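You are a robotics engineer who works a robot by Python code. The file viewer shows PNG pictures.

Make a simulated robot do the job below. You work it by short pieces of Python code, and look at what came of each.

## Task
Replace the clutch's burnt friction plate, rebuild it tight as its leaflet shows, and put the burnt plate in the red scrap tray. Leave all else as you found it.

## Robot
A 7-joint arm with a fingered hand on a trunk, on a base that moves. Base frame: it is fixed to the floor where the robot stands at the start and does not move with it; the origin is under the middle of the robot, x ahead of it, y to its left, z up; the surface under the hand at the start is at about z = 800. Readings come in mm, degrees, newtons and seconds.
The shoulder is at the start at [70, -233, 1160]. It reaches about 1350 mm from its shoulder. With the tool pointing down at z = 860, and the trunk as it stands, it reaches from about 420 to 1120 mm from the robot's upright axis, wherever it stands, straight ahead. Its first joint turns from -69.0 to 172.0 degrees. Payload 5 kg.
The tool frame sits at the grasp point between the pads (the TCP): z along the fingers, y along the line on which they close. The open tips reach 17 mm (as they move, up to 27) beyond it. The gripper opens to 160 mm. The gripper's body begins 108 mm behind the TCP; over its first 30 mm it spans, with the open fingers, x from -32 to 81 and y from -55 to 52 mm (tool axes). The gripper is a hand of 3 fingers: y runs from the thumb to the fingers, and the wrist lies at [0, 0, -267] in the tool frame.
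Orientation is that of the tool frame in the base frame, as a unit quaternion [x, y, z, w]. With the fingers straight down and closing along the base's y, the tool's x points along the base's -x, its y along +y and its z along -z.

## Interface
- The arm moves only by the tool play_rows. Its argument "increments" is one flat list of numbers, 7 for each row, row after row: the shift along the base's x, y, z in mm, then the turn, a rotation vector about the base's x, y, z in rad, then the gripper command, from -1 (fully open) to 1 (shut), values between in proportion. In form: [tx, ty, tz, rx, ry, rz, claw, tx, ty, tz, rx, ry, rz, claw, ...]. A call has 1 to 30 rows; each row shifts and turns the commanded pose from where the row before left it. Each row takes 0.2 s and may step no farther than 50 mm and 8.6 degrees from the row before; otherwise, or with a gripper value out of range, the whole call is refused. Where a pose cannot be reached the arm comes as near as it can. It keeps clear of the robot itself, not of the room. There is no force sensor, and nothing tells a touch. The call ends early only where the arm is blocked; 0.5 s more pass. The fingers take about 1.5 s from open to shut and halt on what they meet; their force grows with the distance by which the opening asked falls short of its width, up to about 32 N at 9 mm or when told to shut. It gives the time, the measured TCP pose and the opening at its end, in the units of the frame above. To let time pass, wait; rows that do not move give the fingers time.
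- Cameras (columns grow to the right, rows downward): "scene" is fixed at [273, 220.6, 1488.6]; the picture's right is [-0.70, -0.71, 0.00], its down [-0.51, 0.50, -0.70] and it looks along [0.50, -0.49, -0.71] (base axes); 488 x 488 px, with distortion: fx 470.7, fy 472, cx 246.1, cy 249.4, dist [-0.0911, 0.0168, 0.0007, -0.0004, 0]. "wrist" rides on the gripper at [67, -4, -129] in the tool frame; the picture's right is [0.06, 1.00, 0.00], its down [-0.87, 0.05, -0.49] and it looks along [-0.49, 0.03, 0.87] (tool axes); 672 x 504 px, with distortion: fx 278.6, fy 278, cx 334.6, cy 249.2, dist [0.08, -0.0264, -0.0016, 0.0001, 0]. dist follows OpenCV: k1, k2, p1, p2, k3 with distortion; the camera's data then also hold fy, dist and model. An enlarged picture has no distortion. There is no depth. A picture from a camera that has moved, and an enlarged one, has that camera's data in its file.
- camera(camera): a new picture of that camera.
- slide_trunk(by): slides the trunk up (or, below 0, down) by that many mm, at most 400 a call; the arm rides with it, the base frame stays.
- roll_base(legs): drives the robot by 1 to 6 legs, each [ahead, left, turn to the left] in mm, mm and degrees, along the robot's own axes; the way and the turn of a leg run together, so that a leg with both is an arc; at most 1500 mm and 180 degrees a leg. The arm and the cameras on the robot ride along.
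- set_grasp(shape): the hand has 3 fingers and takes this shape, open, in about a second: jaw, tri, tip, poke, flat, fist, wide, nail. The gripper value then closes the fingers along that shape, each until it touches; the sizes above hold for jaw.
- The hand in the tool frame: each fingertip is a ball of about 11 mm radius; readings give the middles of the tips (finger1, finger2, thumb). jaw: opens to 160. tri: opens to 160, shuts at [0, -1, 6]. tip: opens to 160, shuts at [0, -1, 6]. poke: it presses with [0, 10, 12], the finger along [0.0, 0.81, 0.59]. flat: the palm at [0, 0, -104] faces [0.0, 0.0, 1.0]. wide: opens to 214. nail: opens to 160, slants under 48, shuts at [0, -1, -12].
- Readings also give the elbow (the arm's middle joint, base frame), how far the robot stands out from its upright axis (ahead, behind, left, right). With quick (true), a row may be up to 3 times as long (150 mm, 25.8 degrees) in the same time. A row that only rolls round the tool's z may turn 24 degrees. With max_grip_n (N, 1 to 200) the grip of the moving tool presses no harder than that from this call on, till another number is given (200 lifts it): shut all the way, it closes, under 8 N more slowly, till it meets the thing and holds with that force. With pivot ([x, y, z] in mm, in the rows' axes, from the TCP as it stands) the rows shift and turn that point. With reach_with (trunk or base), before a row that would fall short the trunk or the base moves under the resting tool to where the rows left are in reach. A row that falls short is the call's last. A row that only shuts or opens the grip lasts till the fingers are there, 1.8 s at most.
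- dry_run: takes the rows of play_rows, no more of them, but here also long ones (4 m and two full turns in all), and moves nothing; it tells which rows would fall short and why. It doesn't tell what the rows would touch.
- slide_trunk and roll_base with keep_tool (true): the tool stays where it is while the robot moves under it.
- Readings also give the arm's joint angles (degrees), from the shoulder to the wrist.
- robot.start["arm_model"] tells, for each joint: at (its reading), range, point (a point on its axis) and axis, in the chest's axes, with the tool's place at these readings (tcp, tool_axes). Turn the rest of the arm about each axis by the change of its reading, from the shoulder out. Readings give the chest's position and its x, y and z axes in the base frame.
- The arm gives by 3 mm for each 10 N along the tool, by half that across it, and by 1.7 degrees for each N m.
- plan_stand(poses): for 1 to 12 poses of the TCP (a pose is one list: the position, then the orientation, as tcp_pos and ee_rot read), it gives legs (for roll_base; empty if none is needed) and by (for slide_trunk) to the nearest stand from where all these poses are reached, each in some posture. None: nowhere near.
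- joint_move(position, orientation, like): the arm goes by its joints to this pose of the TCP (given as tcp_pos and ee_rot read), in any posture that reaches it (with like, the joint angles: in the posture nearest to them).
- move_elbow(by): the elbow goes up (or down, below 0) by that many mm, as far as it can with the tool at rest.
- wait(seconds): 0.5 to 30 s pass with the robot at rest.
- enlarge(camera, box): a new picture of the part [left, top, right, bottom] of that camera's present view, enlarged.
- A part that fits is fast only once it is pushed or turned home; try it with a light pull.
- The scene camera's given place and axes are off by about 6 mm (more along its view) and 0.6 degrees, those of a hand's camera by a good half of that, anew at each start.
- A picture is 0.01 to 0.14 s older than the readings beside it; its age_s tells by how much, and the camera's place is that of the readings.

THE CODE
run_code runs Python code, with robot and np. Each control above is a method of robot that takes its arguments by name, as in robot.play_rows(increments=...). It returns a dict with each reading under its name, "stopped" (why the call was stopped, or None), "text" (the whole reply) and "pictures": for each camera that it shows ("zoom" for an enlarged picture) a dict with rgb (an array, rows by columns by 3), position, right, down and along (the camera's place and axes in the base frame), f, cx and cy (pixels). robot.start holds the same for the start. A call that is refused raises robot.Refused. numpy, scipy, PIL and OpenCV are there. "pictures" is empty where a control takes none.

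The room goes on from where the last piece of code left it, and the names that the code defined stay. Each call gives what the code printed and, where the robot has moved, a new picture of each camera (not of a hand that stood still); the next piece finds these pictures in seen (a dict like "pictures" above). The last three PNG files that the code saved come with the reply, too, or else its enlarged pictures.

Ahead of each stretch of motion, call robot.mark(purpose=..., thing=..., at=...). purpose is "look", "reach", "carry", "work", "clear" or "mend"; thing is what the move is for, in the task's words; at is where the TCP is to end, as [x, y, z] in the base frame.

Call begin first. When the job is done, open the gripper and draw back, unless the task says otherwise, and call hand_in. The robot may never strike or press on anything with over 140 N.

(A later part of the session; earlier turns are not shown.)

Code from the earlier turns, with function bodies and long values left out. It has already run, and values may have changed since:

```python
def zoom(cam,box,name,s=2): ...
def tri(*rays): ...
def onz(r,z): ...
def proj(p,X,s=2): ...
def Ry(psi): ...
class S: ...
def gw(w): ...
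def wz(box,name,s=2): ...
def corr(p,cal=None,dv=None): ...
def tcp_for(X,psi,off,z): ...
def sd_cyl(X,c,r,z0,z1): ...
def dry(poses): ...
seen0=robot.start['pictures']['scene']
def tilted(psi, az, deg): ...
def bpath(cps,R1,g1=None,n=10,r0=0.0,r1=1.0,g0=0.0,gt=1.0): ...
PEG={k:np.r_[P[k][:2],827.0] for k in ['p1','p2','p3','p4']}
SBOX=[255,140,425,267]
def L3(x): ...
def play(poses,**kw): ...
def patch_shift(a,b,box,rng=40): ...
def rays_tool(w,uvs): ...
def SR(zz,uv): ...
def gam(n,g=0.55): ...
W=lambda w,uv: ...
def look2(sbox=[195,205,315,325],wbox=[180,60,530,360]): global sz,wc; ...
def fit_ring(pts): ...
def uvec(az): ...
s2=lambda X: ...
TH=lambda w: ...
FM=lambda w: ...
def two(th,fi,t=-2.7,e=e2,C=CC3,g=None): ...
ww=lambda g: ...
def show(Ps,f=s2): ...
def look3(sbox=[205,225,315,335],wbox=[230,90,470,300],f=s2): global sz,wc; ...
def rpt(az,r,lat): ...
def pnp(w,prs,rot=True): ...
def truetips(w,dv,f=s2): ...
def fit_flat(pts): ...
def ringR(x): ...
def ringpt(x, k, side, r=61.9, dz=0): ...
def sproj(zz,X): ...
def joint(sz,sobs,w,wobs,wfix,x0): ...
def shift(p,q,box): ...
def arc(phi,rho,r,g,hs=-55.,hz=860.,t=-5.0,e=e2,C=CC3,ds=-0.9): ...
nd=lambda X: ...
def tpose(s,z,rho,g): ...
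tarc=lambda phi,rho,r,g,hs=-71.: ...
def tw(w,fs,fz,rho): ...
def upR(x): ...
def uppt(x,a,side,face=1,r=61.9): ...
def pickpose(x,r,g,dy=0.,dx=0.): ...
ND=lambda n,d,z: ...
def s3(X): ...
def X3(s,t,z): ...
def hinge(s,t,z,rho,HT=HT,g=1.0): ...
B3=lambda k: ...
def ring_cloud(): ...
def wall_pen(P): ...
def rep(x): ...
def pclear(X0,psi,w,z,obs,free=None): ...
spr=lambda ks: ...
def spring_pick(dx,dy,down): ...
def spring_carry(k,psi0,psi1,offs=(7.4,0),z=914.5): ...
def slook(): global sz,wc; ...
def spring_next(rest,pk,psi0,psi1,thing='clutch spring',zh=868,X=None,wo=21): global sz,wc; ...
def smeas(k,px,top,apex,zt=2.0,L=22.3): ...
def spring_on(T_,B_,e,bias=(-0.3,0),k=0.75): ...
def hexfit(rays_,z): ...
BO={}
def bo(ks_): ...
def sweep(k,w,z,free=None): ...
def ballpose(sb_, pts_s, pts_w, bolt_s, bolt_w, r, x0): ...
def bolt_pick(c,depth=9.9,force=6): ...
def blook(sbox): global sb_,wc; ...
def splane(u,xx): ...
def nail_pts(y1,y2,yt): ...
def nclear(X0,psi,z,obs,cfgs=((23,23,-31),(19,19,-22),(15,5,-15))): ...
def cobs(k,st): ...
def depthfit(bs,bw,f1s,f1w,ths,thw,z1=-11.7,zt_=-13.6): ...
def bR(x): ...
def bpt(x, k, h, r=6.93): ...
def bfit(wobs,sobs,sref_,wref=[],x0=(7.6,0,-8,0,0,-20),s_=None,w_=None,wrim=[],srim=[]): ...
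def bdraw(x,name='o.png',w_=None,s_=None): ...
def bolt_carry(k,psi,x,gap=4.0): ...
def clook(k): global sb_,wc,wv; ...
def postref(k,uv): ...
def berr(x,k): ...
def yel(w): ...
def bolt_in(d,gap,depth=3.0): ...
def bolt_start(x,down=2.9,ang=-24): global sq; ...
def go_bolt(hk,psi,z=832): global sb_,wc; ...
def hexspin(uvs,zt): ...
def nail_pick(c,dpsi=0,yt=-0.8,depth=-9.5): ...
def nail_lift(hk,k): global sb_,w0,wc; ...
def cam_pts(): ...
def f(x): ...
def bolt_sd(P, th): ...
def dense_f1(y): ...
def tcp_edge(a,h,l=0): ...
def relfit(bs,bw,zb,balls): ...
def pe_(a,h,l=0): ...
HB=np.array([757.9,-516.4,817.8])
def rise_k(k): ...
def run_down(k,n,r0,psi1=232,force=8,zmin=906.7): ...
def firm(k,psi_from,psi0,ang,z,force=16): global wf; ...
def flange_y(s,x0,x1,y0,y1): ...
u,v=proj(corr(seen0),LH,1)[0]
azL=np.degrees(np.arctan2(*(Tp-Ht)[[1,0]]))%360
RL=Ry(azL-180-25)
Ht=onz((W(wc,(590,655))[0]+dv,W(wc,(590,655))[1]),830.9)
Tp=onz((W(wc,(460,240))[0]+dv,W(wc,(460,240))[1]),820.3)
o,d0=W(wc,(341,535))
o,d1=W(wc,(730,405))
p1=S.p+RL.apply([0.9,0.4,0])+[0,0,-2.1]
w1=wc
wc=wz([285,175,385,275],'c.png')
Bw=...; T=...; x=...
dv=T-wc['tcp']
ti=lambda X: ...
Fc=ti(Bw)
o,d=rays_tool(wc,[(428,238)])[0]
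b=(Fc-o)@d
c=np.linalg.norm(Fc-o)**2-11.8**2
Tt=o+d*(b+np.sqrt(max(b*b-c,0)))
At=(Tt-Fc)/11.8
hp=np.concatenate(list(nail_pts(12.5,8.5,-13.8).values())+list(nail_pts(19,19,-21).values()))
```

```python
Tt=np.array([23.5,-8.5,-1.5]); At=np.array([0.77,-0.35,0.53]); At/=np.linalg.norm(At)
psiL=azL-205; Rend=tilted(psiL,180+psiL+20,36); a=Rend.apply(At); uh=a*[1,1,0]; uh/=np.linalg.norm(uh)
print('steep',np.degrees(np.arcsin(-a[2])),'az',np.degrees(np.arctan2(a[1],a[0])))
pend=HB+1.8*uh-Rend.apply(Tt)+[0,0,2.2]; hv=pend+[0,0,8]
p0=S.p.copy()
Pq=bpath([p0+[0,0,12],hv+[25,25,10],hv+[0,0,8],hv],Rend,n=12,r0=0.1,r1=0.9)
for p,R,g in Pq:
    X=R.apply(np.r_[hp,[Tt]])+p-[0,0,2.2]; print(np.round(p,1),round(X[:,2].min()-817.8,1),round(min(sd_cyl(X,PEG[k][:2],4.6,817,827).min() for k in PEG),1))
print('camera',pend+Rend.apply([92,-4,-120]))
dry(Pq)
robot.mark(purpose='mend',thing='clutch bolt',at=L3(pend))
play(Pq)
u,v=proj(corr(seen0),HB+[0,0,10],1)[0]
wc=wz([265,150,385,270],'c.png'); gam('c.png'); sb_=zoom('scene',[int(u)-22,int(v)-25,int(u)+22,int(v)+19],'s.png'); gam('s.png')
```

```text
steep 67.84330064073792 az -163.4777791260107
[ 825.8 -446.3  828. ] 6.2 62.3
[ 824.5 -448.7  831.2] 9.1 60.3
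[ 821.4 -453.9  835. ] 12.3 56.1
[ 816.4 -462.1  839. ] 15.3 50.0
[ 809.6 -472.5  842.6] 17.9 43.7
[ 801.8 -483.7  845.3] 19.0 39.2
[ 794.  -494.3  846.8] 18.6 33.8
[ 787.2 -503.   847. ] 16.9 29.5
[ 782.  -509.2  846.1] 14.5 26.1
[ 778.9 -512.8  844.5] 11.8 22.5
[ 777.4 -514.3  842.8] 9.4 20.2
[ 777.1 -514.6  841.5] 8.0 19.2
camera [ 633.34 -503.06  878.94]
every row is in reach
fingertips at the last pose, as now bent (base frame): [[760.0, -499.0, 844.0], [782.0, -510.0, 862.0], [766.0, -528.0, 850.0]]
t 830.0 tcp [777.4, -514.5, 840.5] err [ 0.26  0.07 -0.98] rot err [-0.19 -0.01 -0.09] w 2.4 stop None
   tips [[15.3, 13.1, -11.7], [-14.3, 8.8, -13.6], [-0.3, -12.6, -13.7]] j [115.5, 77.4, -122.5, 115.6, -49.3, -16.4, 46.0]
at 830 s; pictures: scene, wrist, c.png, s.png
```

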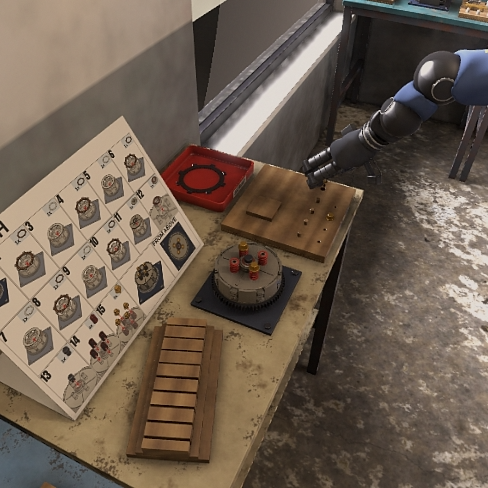

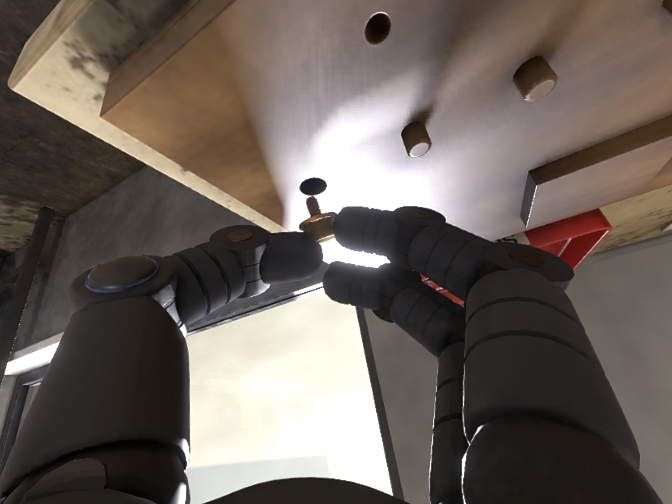

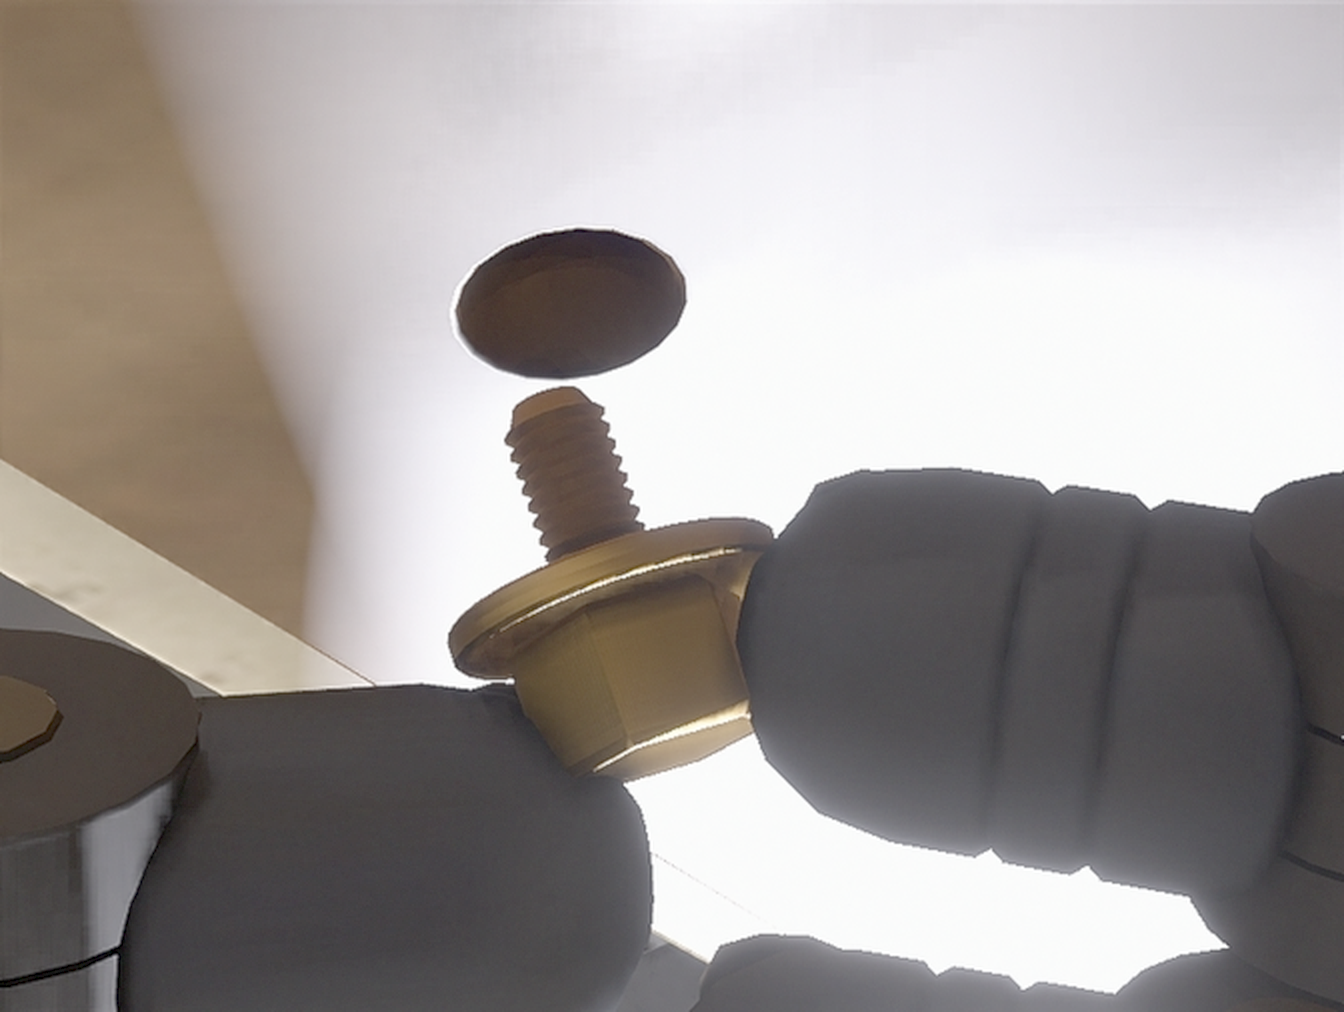

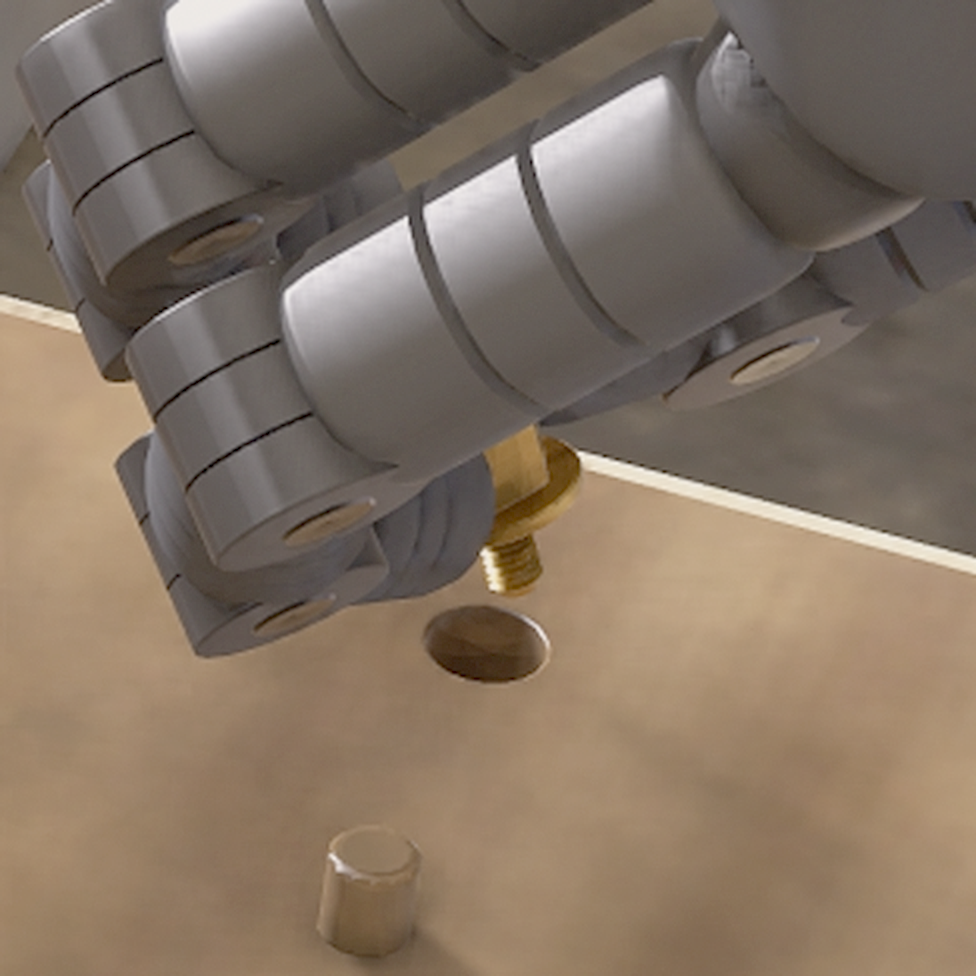

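```python
Xt,r1=tri(W(wc,(550,398)),SR(sb_,(518,587))); Xh,r2=tri(W(wc,(571,302)),SR(sb_,(487,644)))
e=Xt-Xh; print(np.round(e,2),r1,r2,'along',e@uh)
d=1.5*uh-e+[0,0,-1.2]; print(d)
assert np.linalg.norm(d[:2])<4 and -12<d[2]<-5
p0=S.p.copy()
play([(p0+d*np.array([a,a,b]),Rend,1.0) for a,b in ((0.7,0.3),(1,0.7),(1,0.92),(1,1))])
wc=wz([265,150,385,270],'c.png'); gam('c.png'); sb_=zoom('scene',[int(u)-22,int(v)-25,int(u)+22,int(v)+19],'s.png'); gam('s.png')
```

```text
[-1.6  -1.85  7.48] [0.9, 0.9] [0.86, 0.86] along 2.0590719470813816
[ 0.16  1.43 -8.68]
t 831.1 tcp [776.3, -512.2, 832.3] err [-1.    0.95 -0.5 ] rot err [-0.1   0.22  0.08] w 2.4 stop None
   tips [[15.3, 13.1, -11.7], [-14.3, 8.8, -13.6], [-0.3, -12.6, -13.7]] j [114.6, 77.4, -122.6, 115.6, -48.3, -16.8, 45.8]
at 831 s; pictures: scene, wrist, c.png, s.png
```

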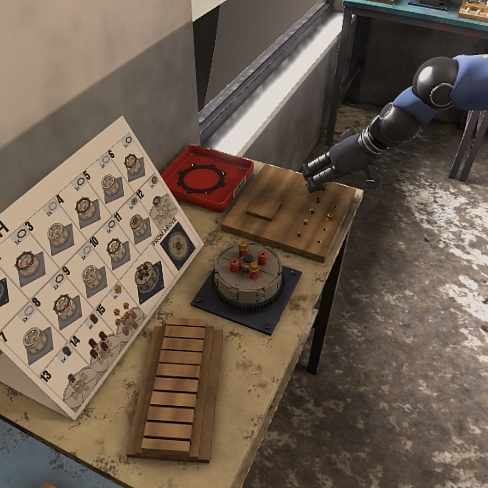

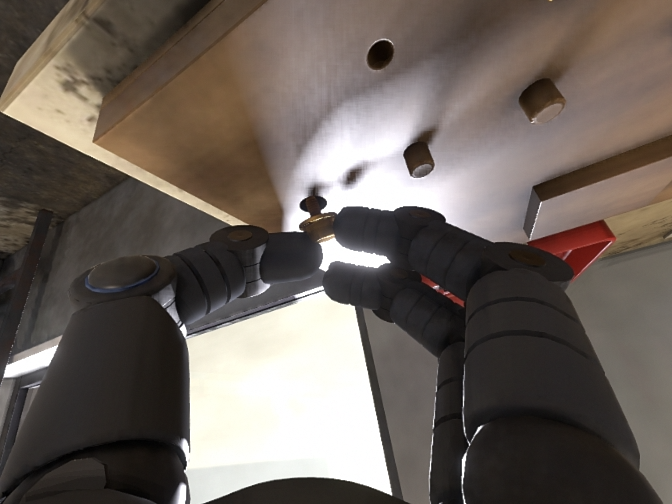

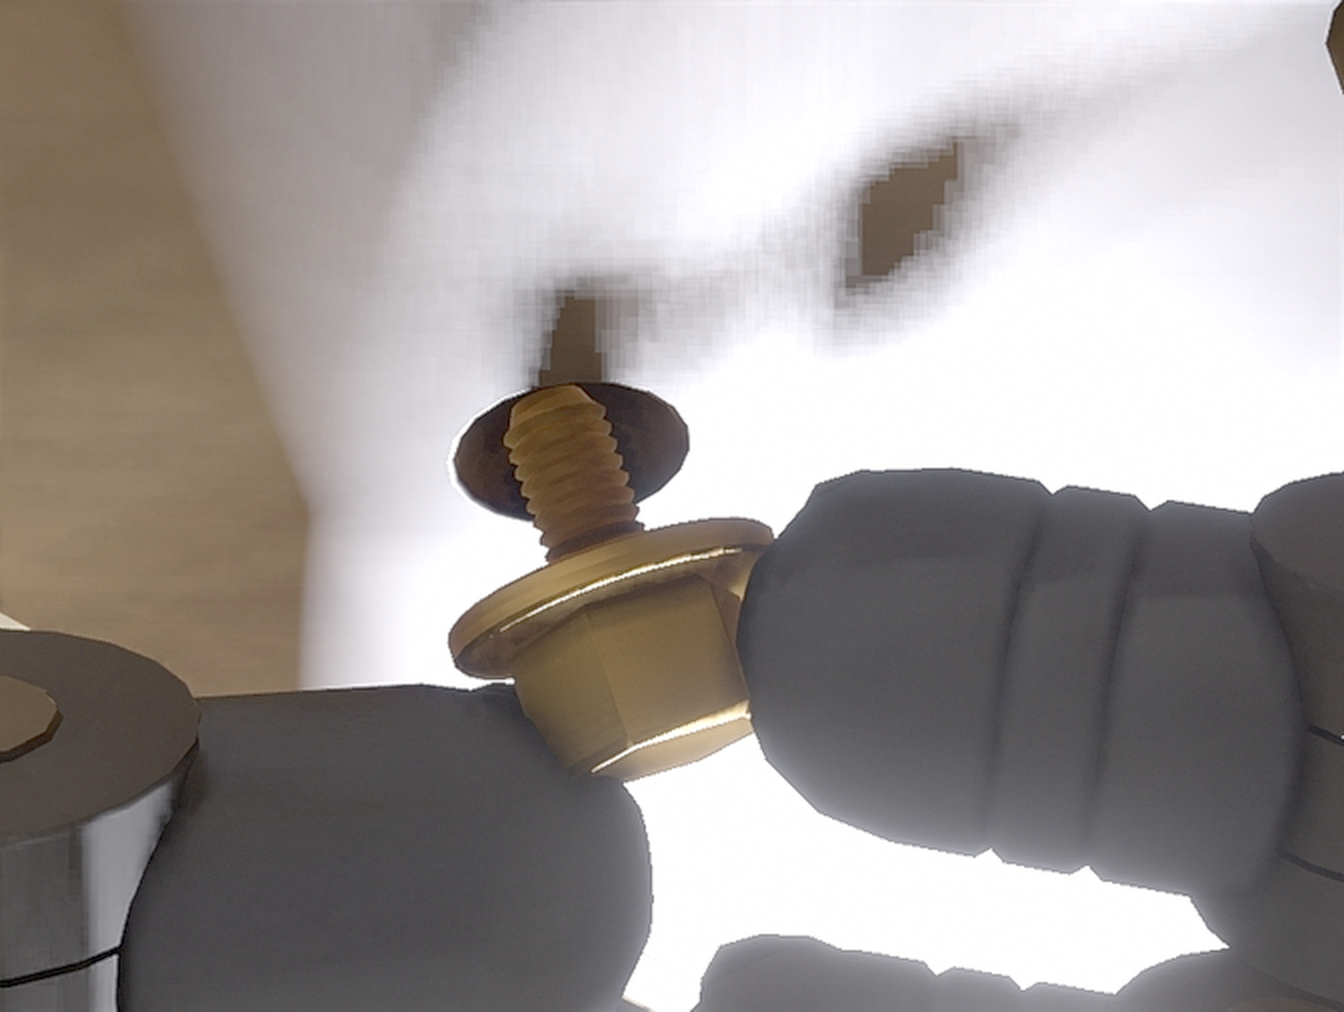

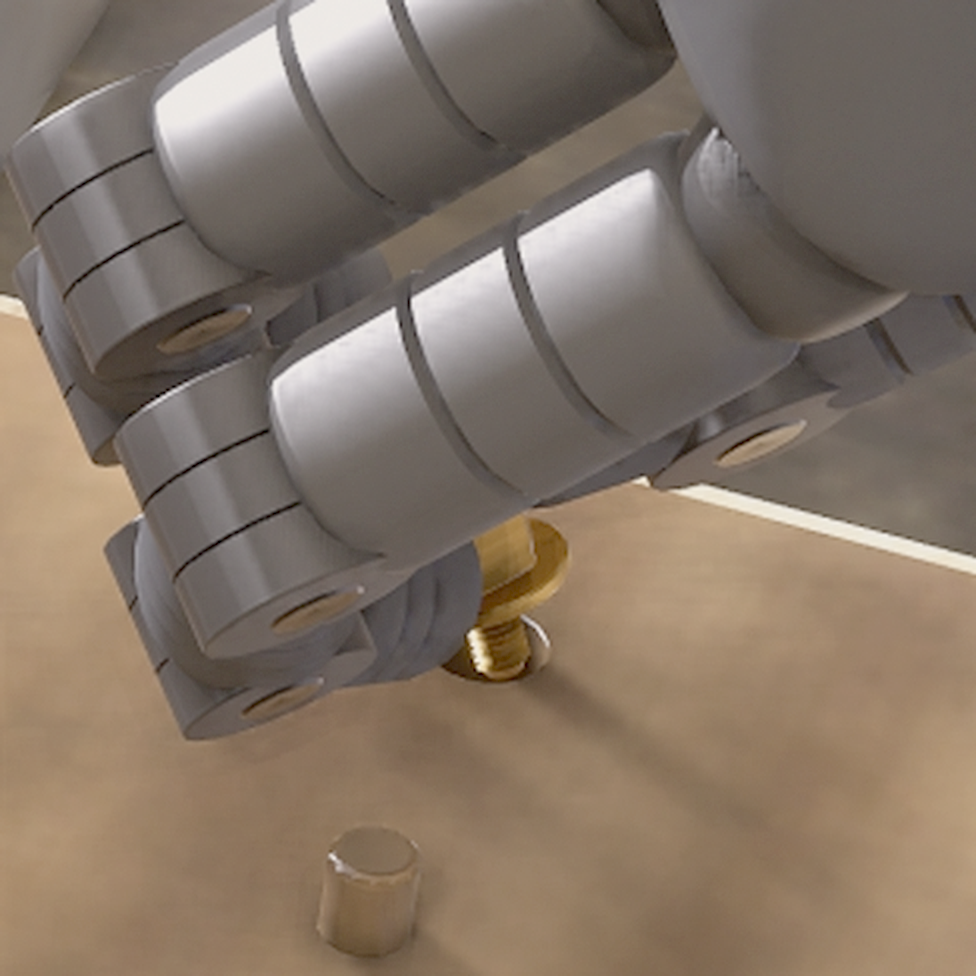

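```python
p0=S.p.copy()
play([(p0,Rend,gw(18)),(p0,Rend,gw(18))])
s1=zoom('scene',[int(u)-22,int(v)-25,int(u)+22,int(v)+19],'q.png'); gam('q.png')
hv=tcp_for(HB,-40,(7.6,-0.8),842)
Pq=bpath([p0+[0,0,14],hv+[4,2,10],hv],Ry(-40),gw(14),n=8,r0=0.15,r1=0.95,g0=0.4)
hq=np.concatenate(list(nail_pts(19.5,19.5,-21).values()))
print([round(sd_cyl(R.apply(hq)+p-[0,0,2.2],HB[:2],9.5,817,827.6).min(),1) for p,R,g in Pq])
play(Pq,quick=True)
wc=wz(SBOX,'c.png'); gam('c.png'); sb_=zoom('scene',[int(u)-27,int(v)-33,int(u)+28,int(v)+22],'s.png'); gam('s.png')
```

```text
t 832.6 tcp [776.3, -512.2, 832.5] err [-1.    0.95 -0.3 ] rot err [-0.1   0.22  0.08] w 17.2 stop None
   tips [[15.8, 19.6, -11.3], [-15.0, 19.3, -11.6], [0.4, -21.7, -13.3]] j [114.6, 77.4, -122.6, 115.6, -48.3, -16.8, 45.8]
[np.float64(4.3), np.float64(7.7), np.float64(9.3), np.float64(11.9), np.float64(14.0), np.float64(14.9), np.float64(14.7), np.float64(13.8)]
t 834.6 tcp [763.1, -520.8, 841.1] err [-1.14 -0.13 -0.9 ] rot err [ 0.11 -0.04  0.38] w 15.2 stop None
   tips [[15.4, 17.8, -12.3], [-14.9, 17.0, -11.6], [-0.1, -18.2, -13.6]] j [115.9, 57.6, -123.1, 94.9, -78.1, 12.2, 74.4]
at 835 s; pictures: scene, wrist, q.png, c.png, s.png
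```

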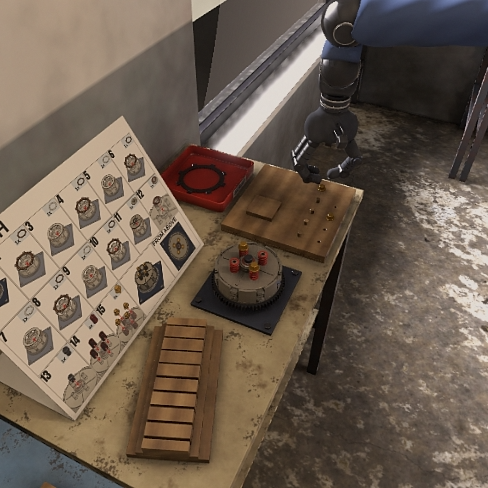

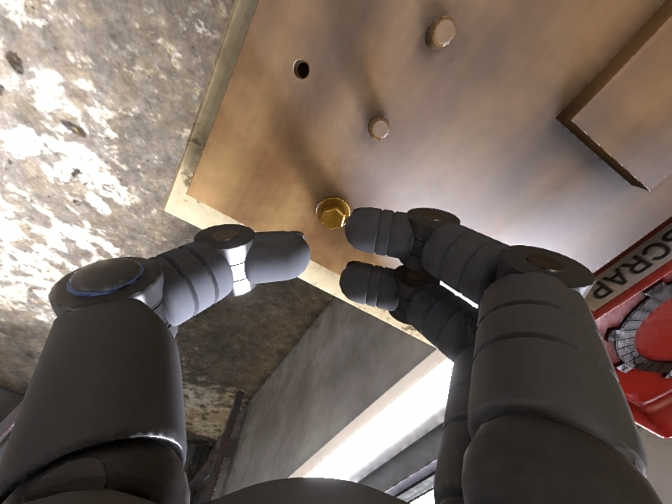

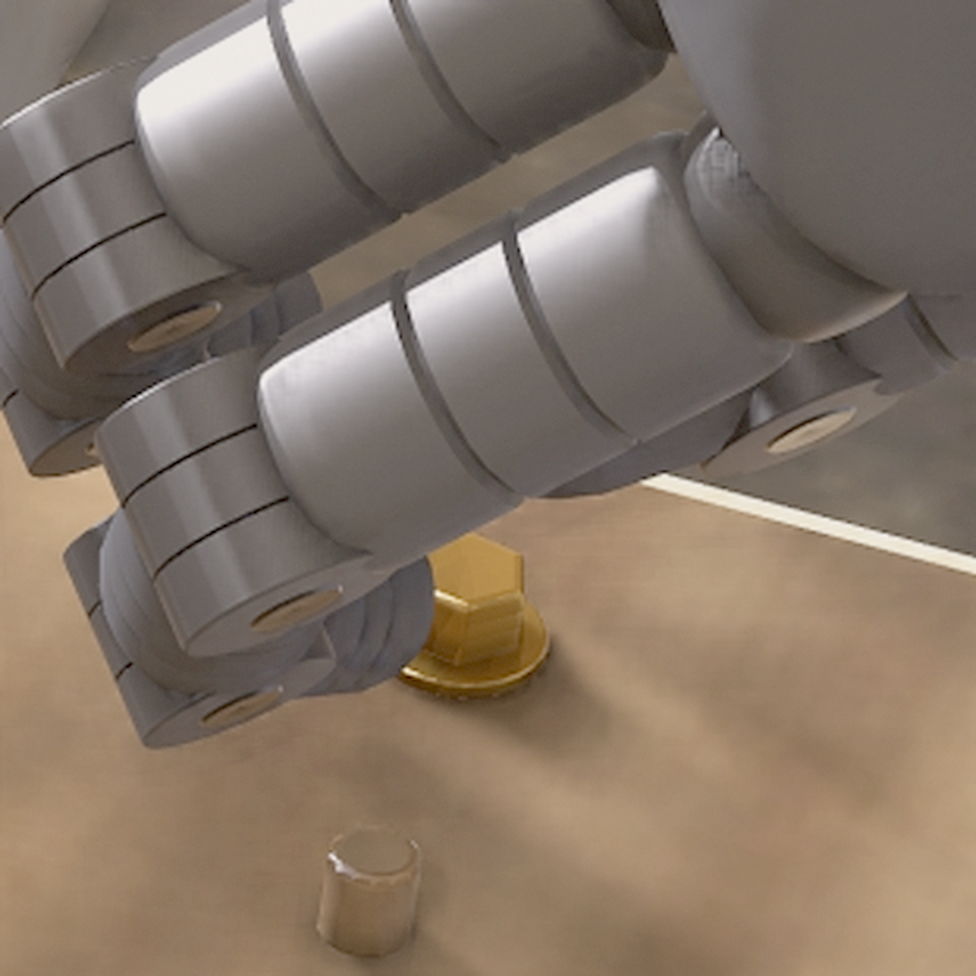

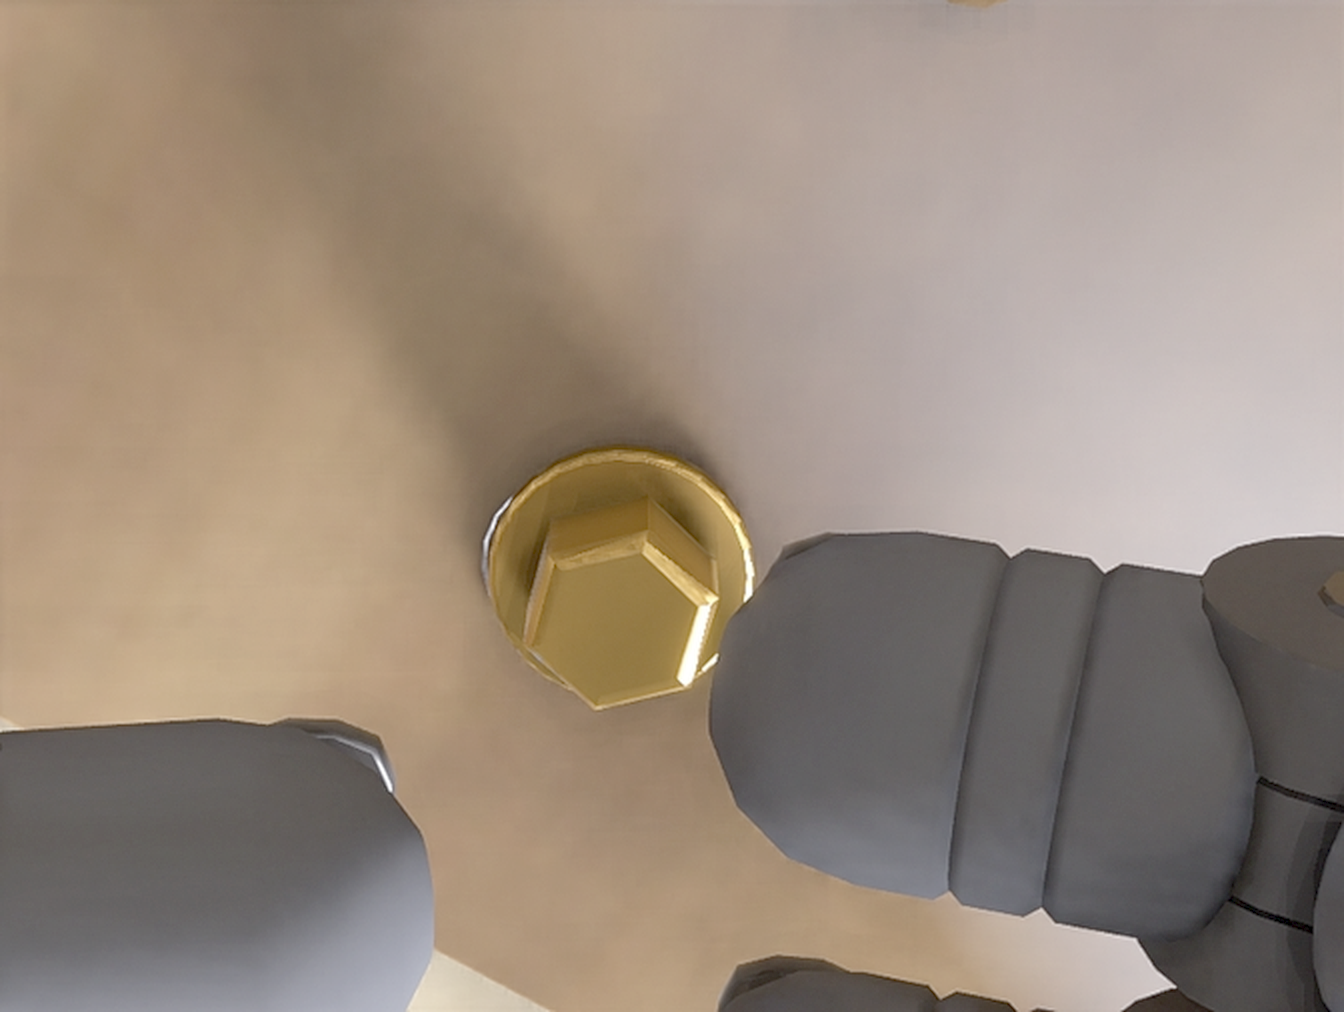

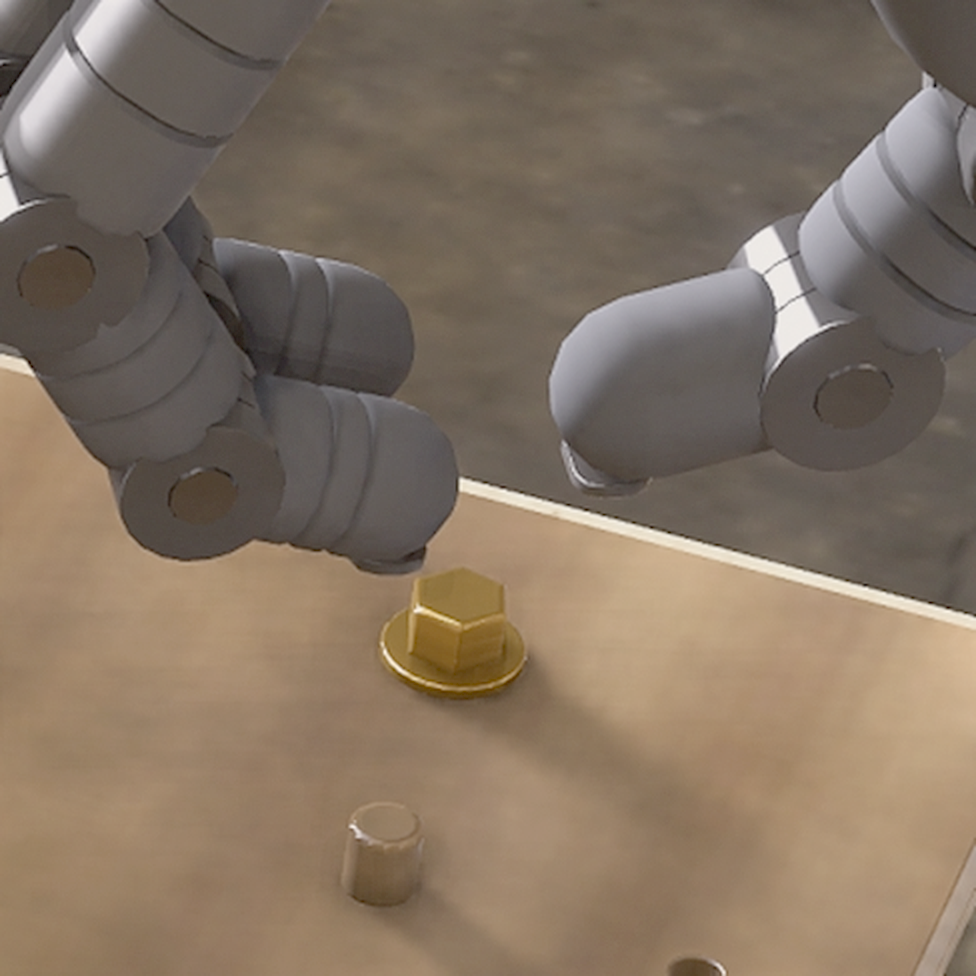

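```python
cb,xx=depthfit((459,598),(621,623),[(458,485),(443,432),(445,530)],[(710,705),(730,617),(787,855)],[(549,400),(570,335),(560,445)],[(434,915),(398,798),(418,990)])
sp,_=hexspin([(645,535),(717,599),(690,688),(597,710),(527,647),(551,558)],cb[2]+0.6); print(cb,sp)
# tool z points down: turning the hand by +d about world z raises the spin by d
dps=(-24-sp+30)%60-30; print('dpsi',dps)
X=S.p+S.R.apply([cb[0],cb[1],0]); down=cb[2]-2.5; z0=S.p[2]
robot.mark(purpose='reach',thing='clutch bolt',at=L3(np.r_[X[:2],z0-down-9]))
play([(tcp_for(X,-40+dps*f,(7.6,-0.8),z0-down*h),Ry(-40+dps*f),gw(14)) for f,h in ((0.3,0.1),(0.75,0.4),(1,0.8),(1,1))],quick=True)
wc=wz(SBOX,'c.png'); gam('c.png'); sb_=zoom('scene',[int(u)-27,int(v)-33,int(u)+28,int(v)+22],'s.png'); gam('s.png')
```

```text
[ 12.06  15.1   17.58 -11.88   0.28 -19.67 -13.43] [ 0.07  0.36  0.29 -0.4  -0.22  0.01 -0.19 -0.25  0.34  0.05 -0.17  0.19  0.05  0.14 -0.18  0.17]
[ 8.88  2.87 12.06] 11.450391092001476
dpsi 24.549608907998525
t 836.3 tcp [764.8, -514.0, 831.5] err [-2.01  0.02 -0.94] rot err [-0.13 -0.1   0.16] w 13.5 stop None
   tips [[15.3, 17.4, -12.2], [-14.9, 17.0, -11.6], [-0.5, -18.9, -13.2]] j [116.5, 56.6, -125.3, 95.4, -76.1, 12.4, 51.3]
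at 836 s; pictures: scene, wrist, c.png, s.png
```

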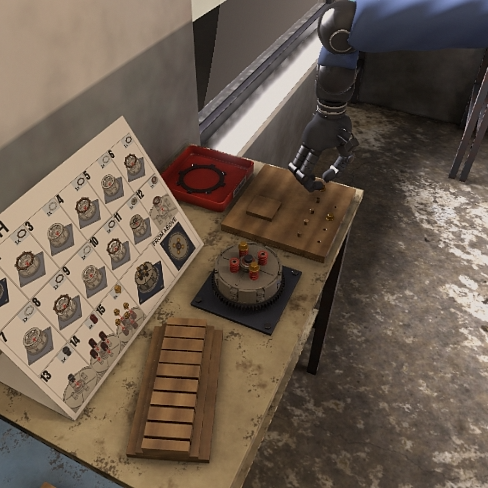

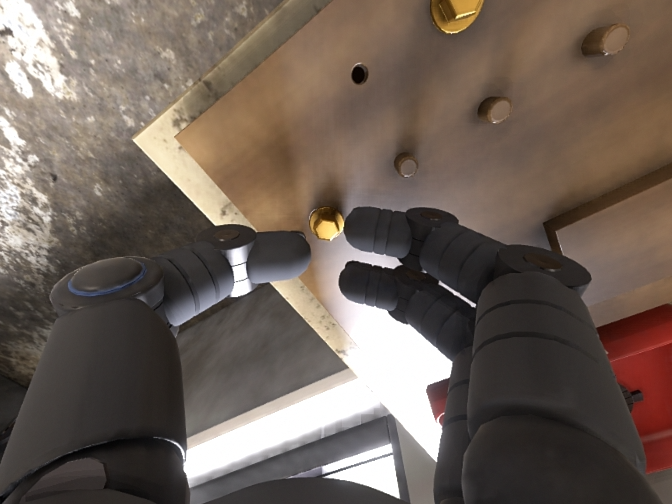

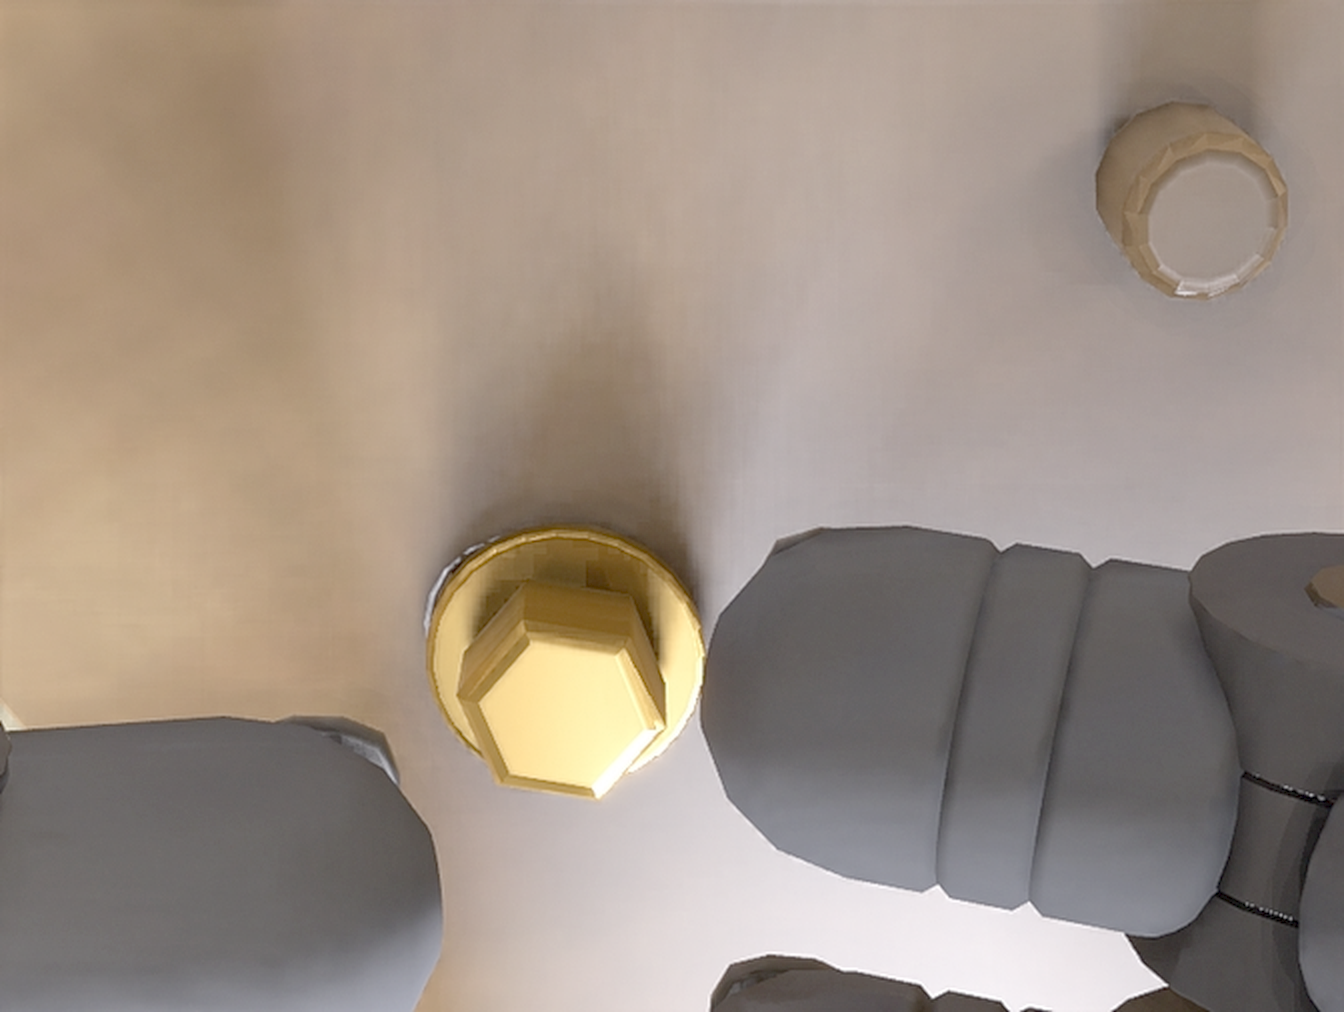

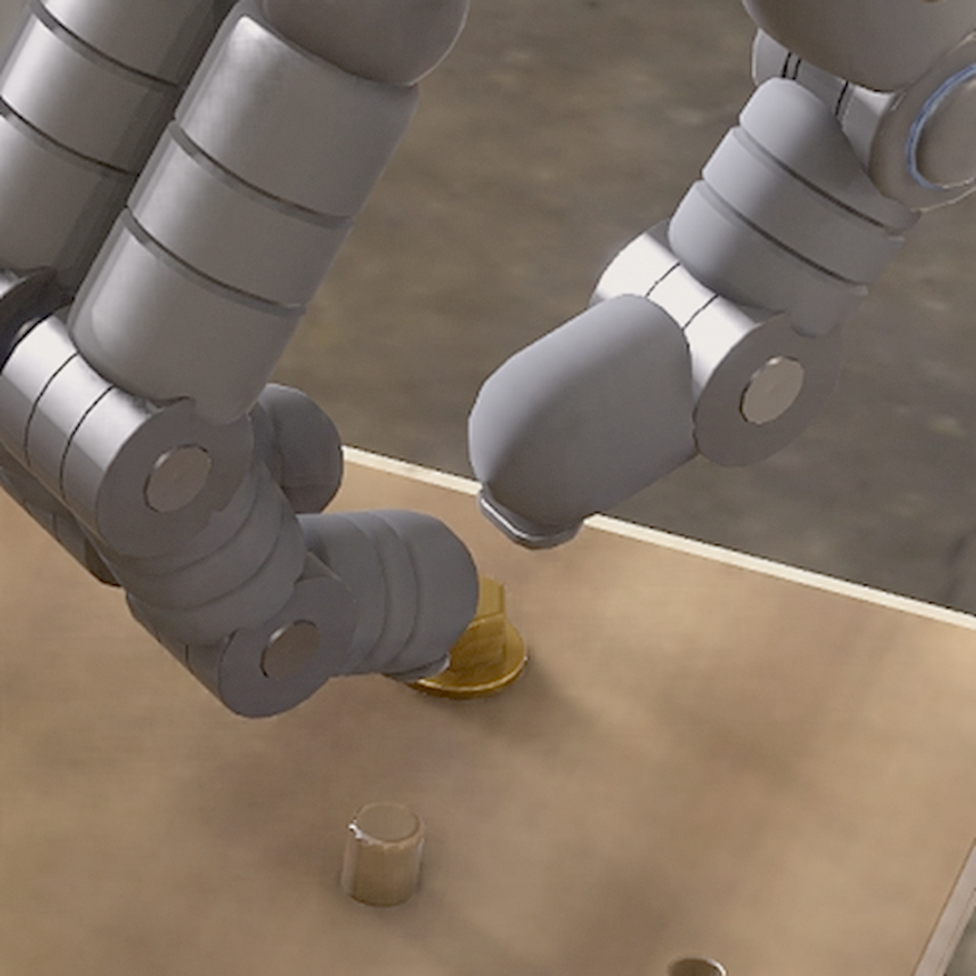

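```python
cb,xx=depthfit((459,598),(562,713),[(479,585),(466,543),(430,515),(466,635)],[(700,700),(720,612),(778,848)],[(469,425),(483,380),(476,475)],[(443,915),(408,797),(427,990)])
print(cb,hexspin([(525,630),(630,640),(666,728),(598,798),(497,784),(457,697)],cb[2]+0.6)[0])
assert -1<cb[2]<5
BO['hb']=(np.r_[onz(SR(sb_,(459,598)),827.2)],0)
nail_pick(cb,0,depth=-7.0); nail_lift('hb','B')
```

```text
[  2.66  15.48  17.21 -11.69   0.12 -19.06 -13.56] [ 0.02  0.08 -0.05  0.26 -0.16 -0.09  0.13 -0.2   0.05  0.17 -0.03 -0.    0.02  0.24  0.06  0.01  0.04]
[ 6.43 -0.77  2.66] -23.699072063685236
t 838.2 tcp [766.7, -513.7, 822.5] err [-1.25  0.6  -0.28] rot err [-0.13 -0.1   0.16] w 3.4 stop None
   tips [[15.0, 13.3, -11.4], [-15.0, 8.7, -11.9], [-0.3, -15.5, -12.6]] j [115.7, 56.6, -125.2, 95.2, -75.5, 12.0, 51.3]
width 3.4
t 839.4 tcp [765.2, -513.4, 839.0] err [-2.75  0.9  -0.78] rot err [-0.13 -0.1   0.16] w 2.3 stop None
   tips [[15.0, 13.3, -11.4], [-14.5, 7.9, -13.5], [-0.6, -13.8, -12.6]] j [116.7, 56.7, -124.6, 95.3, -76.9, 12.6, 51.2]
at 839 s; pictures: scene, wrist, c0.png, c.png, s.png
```

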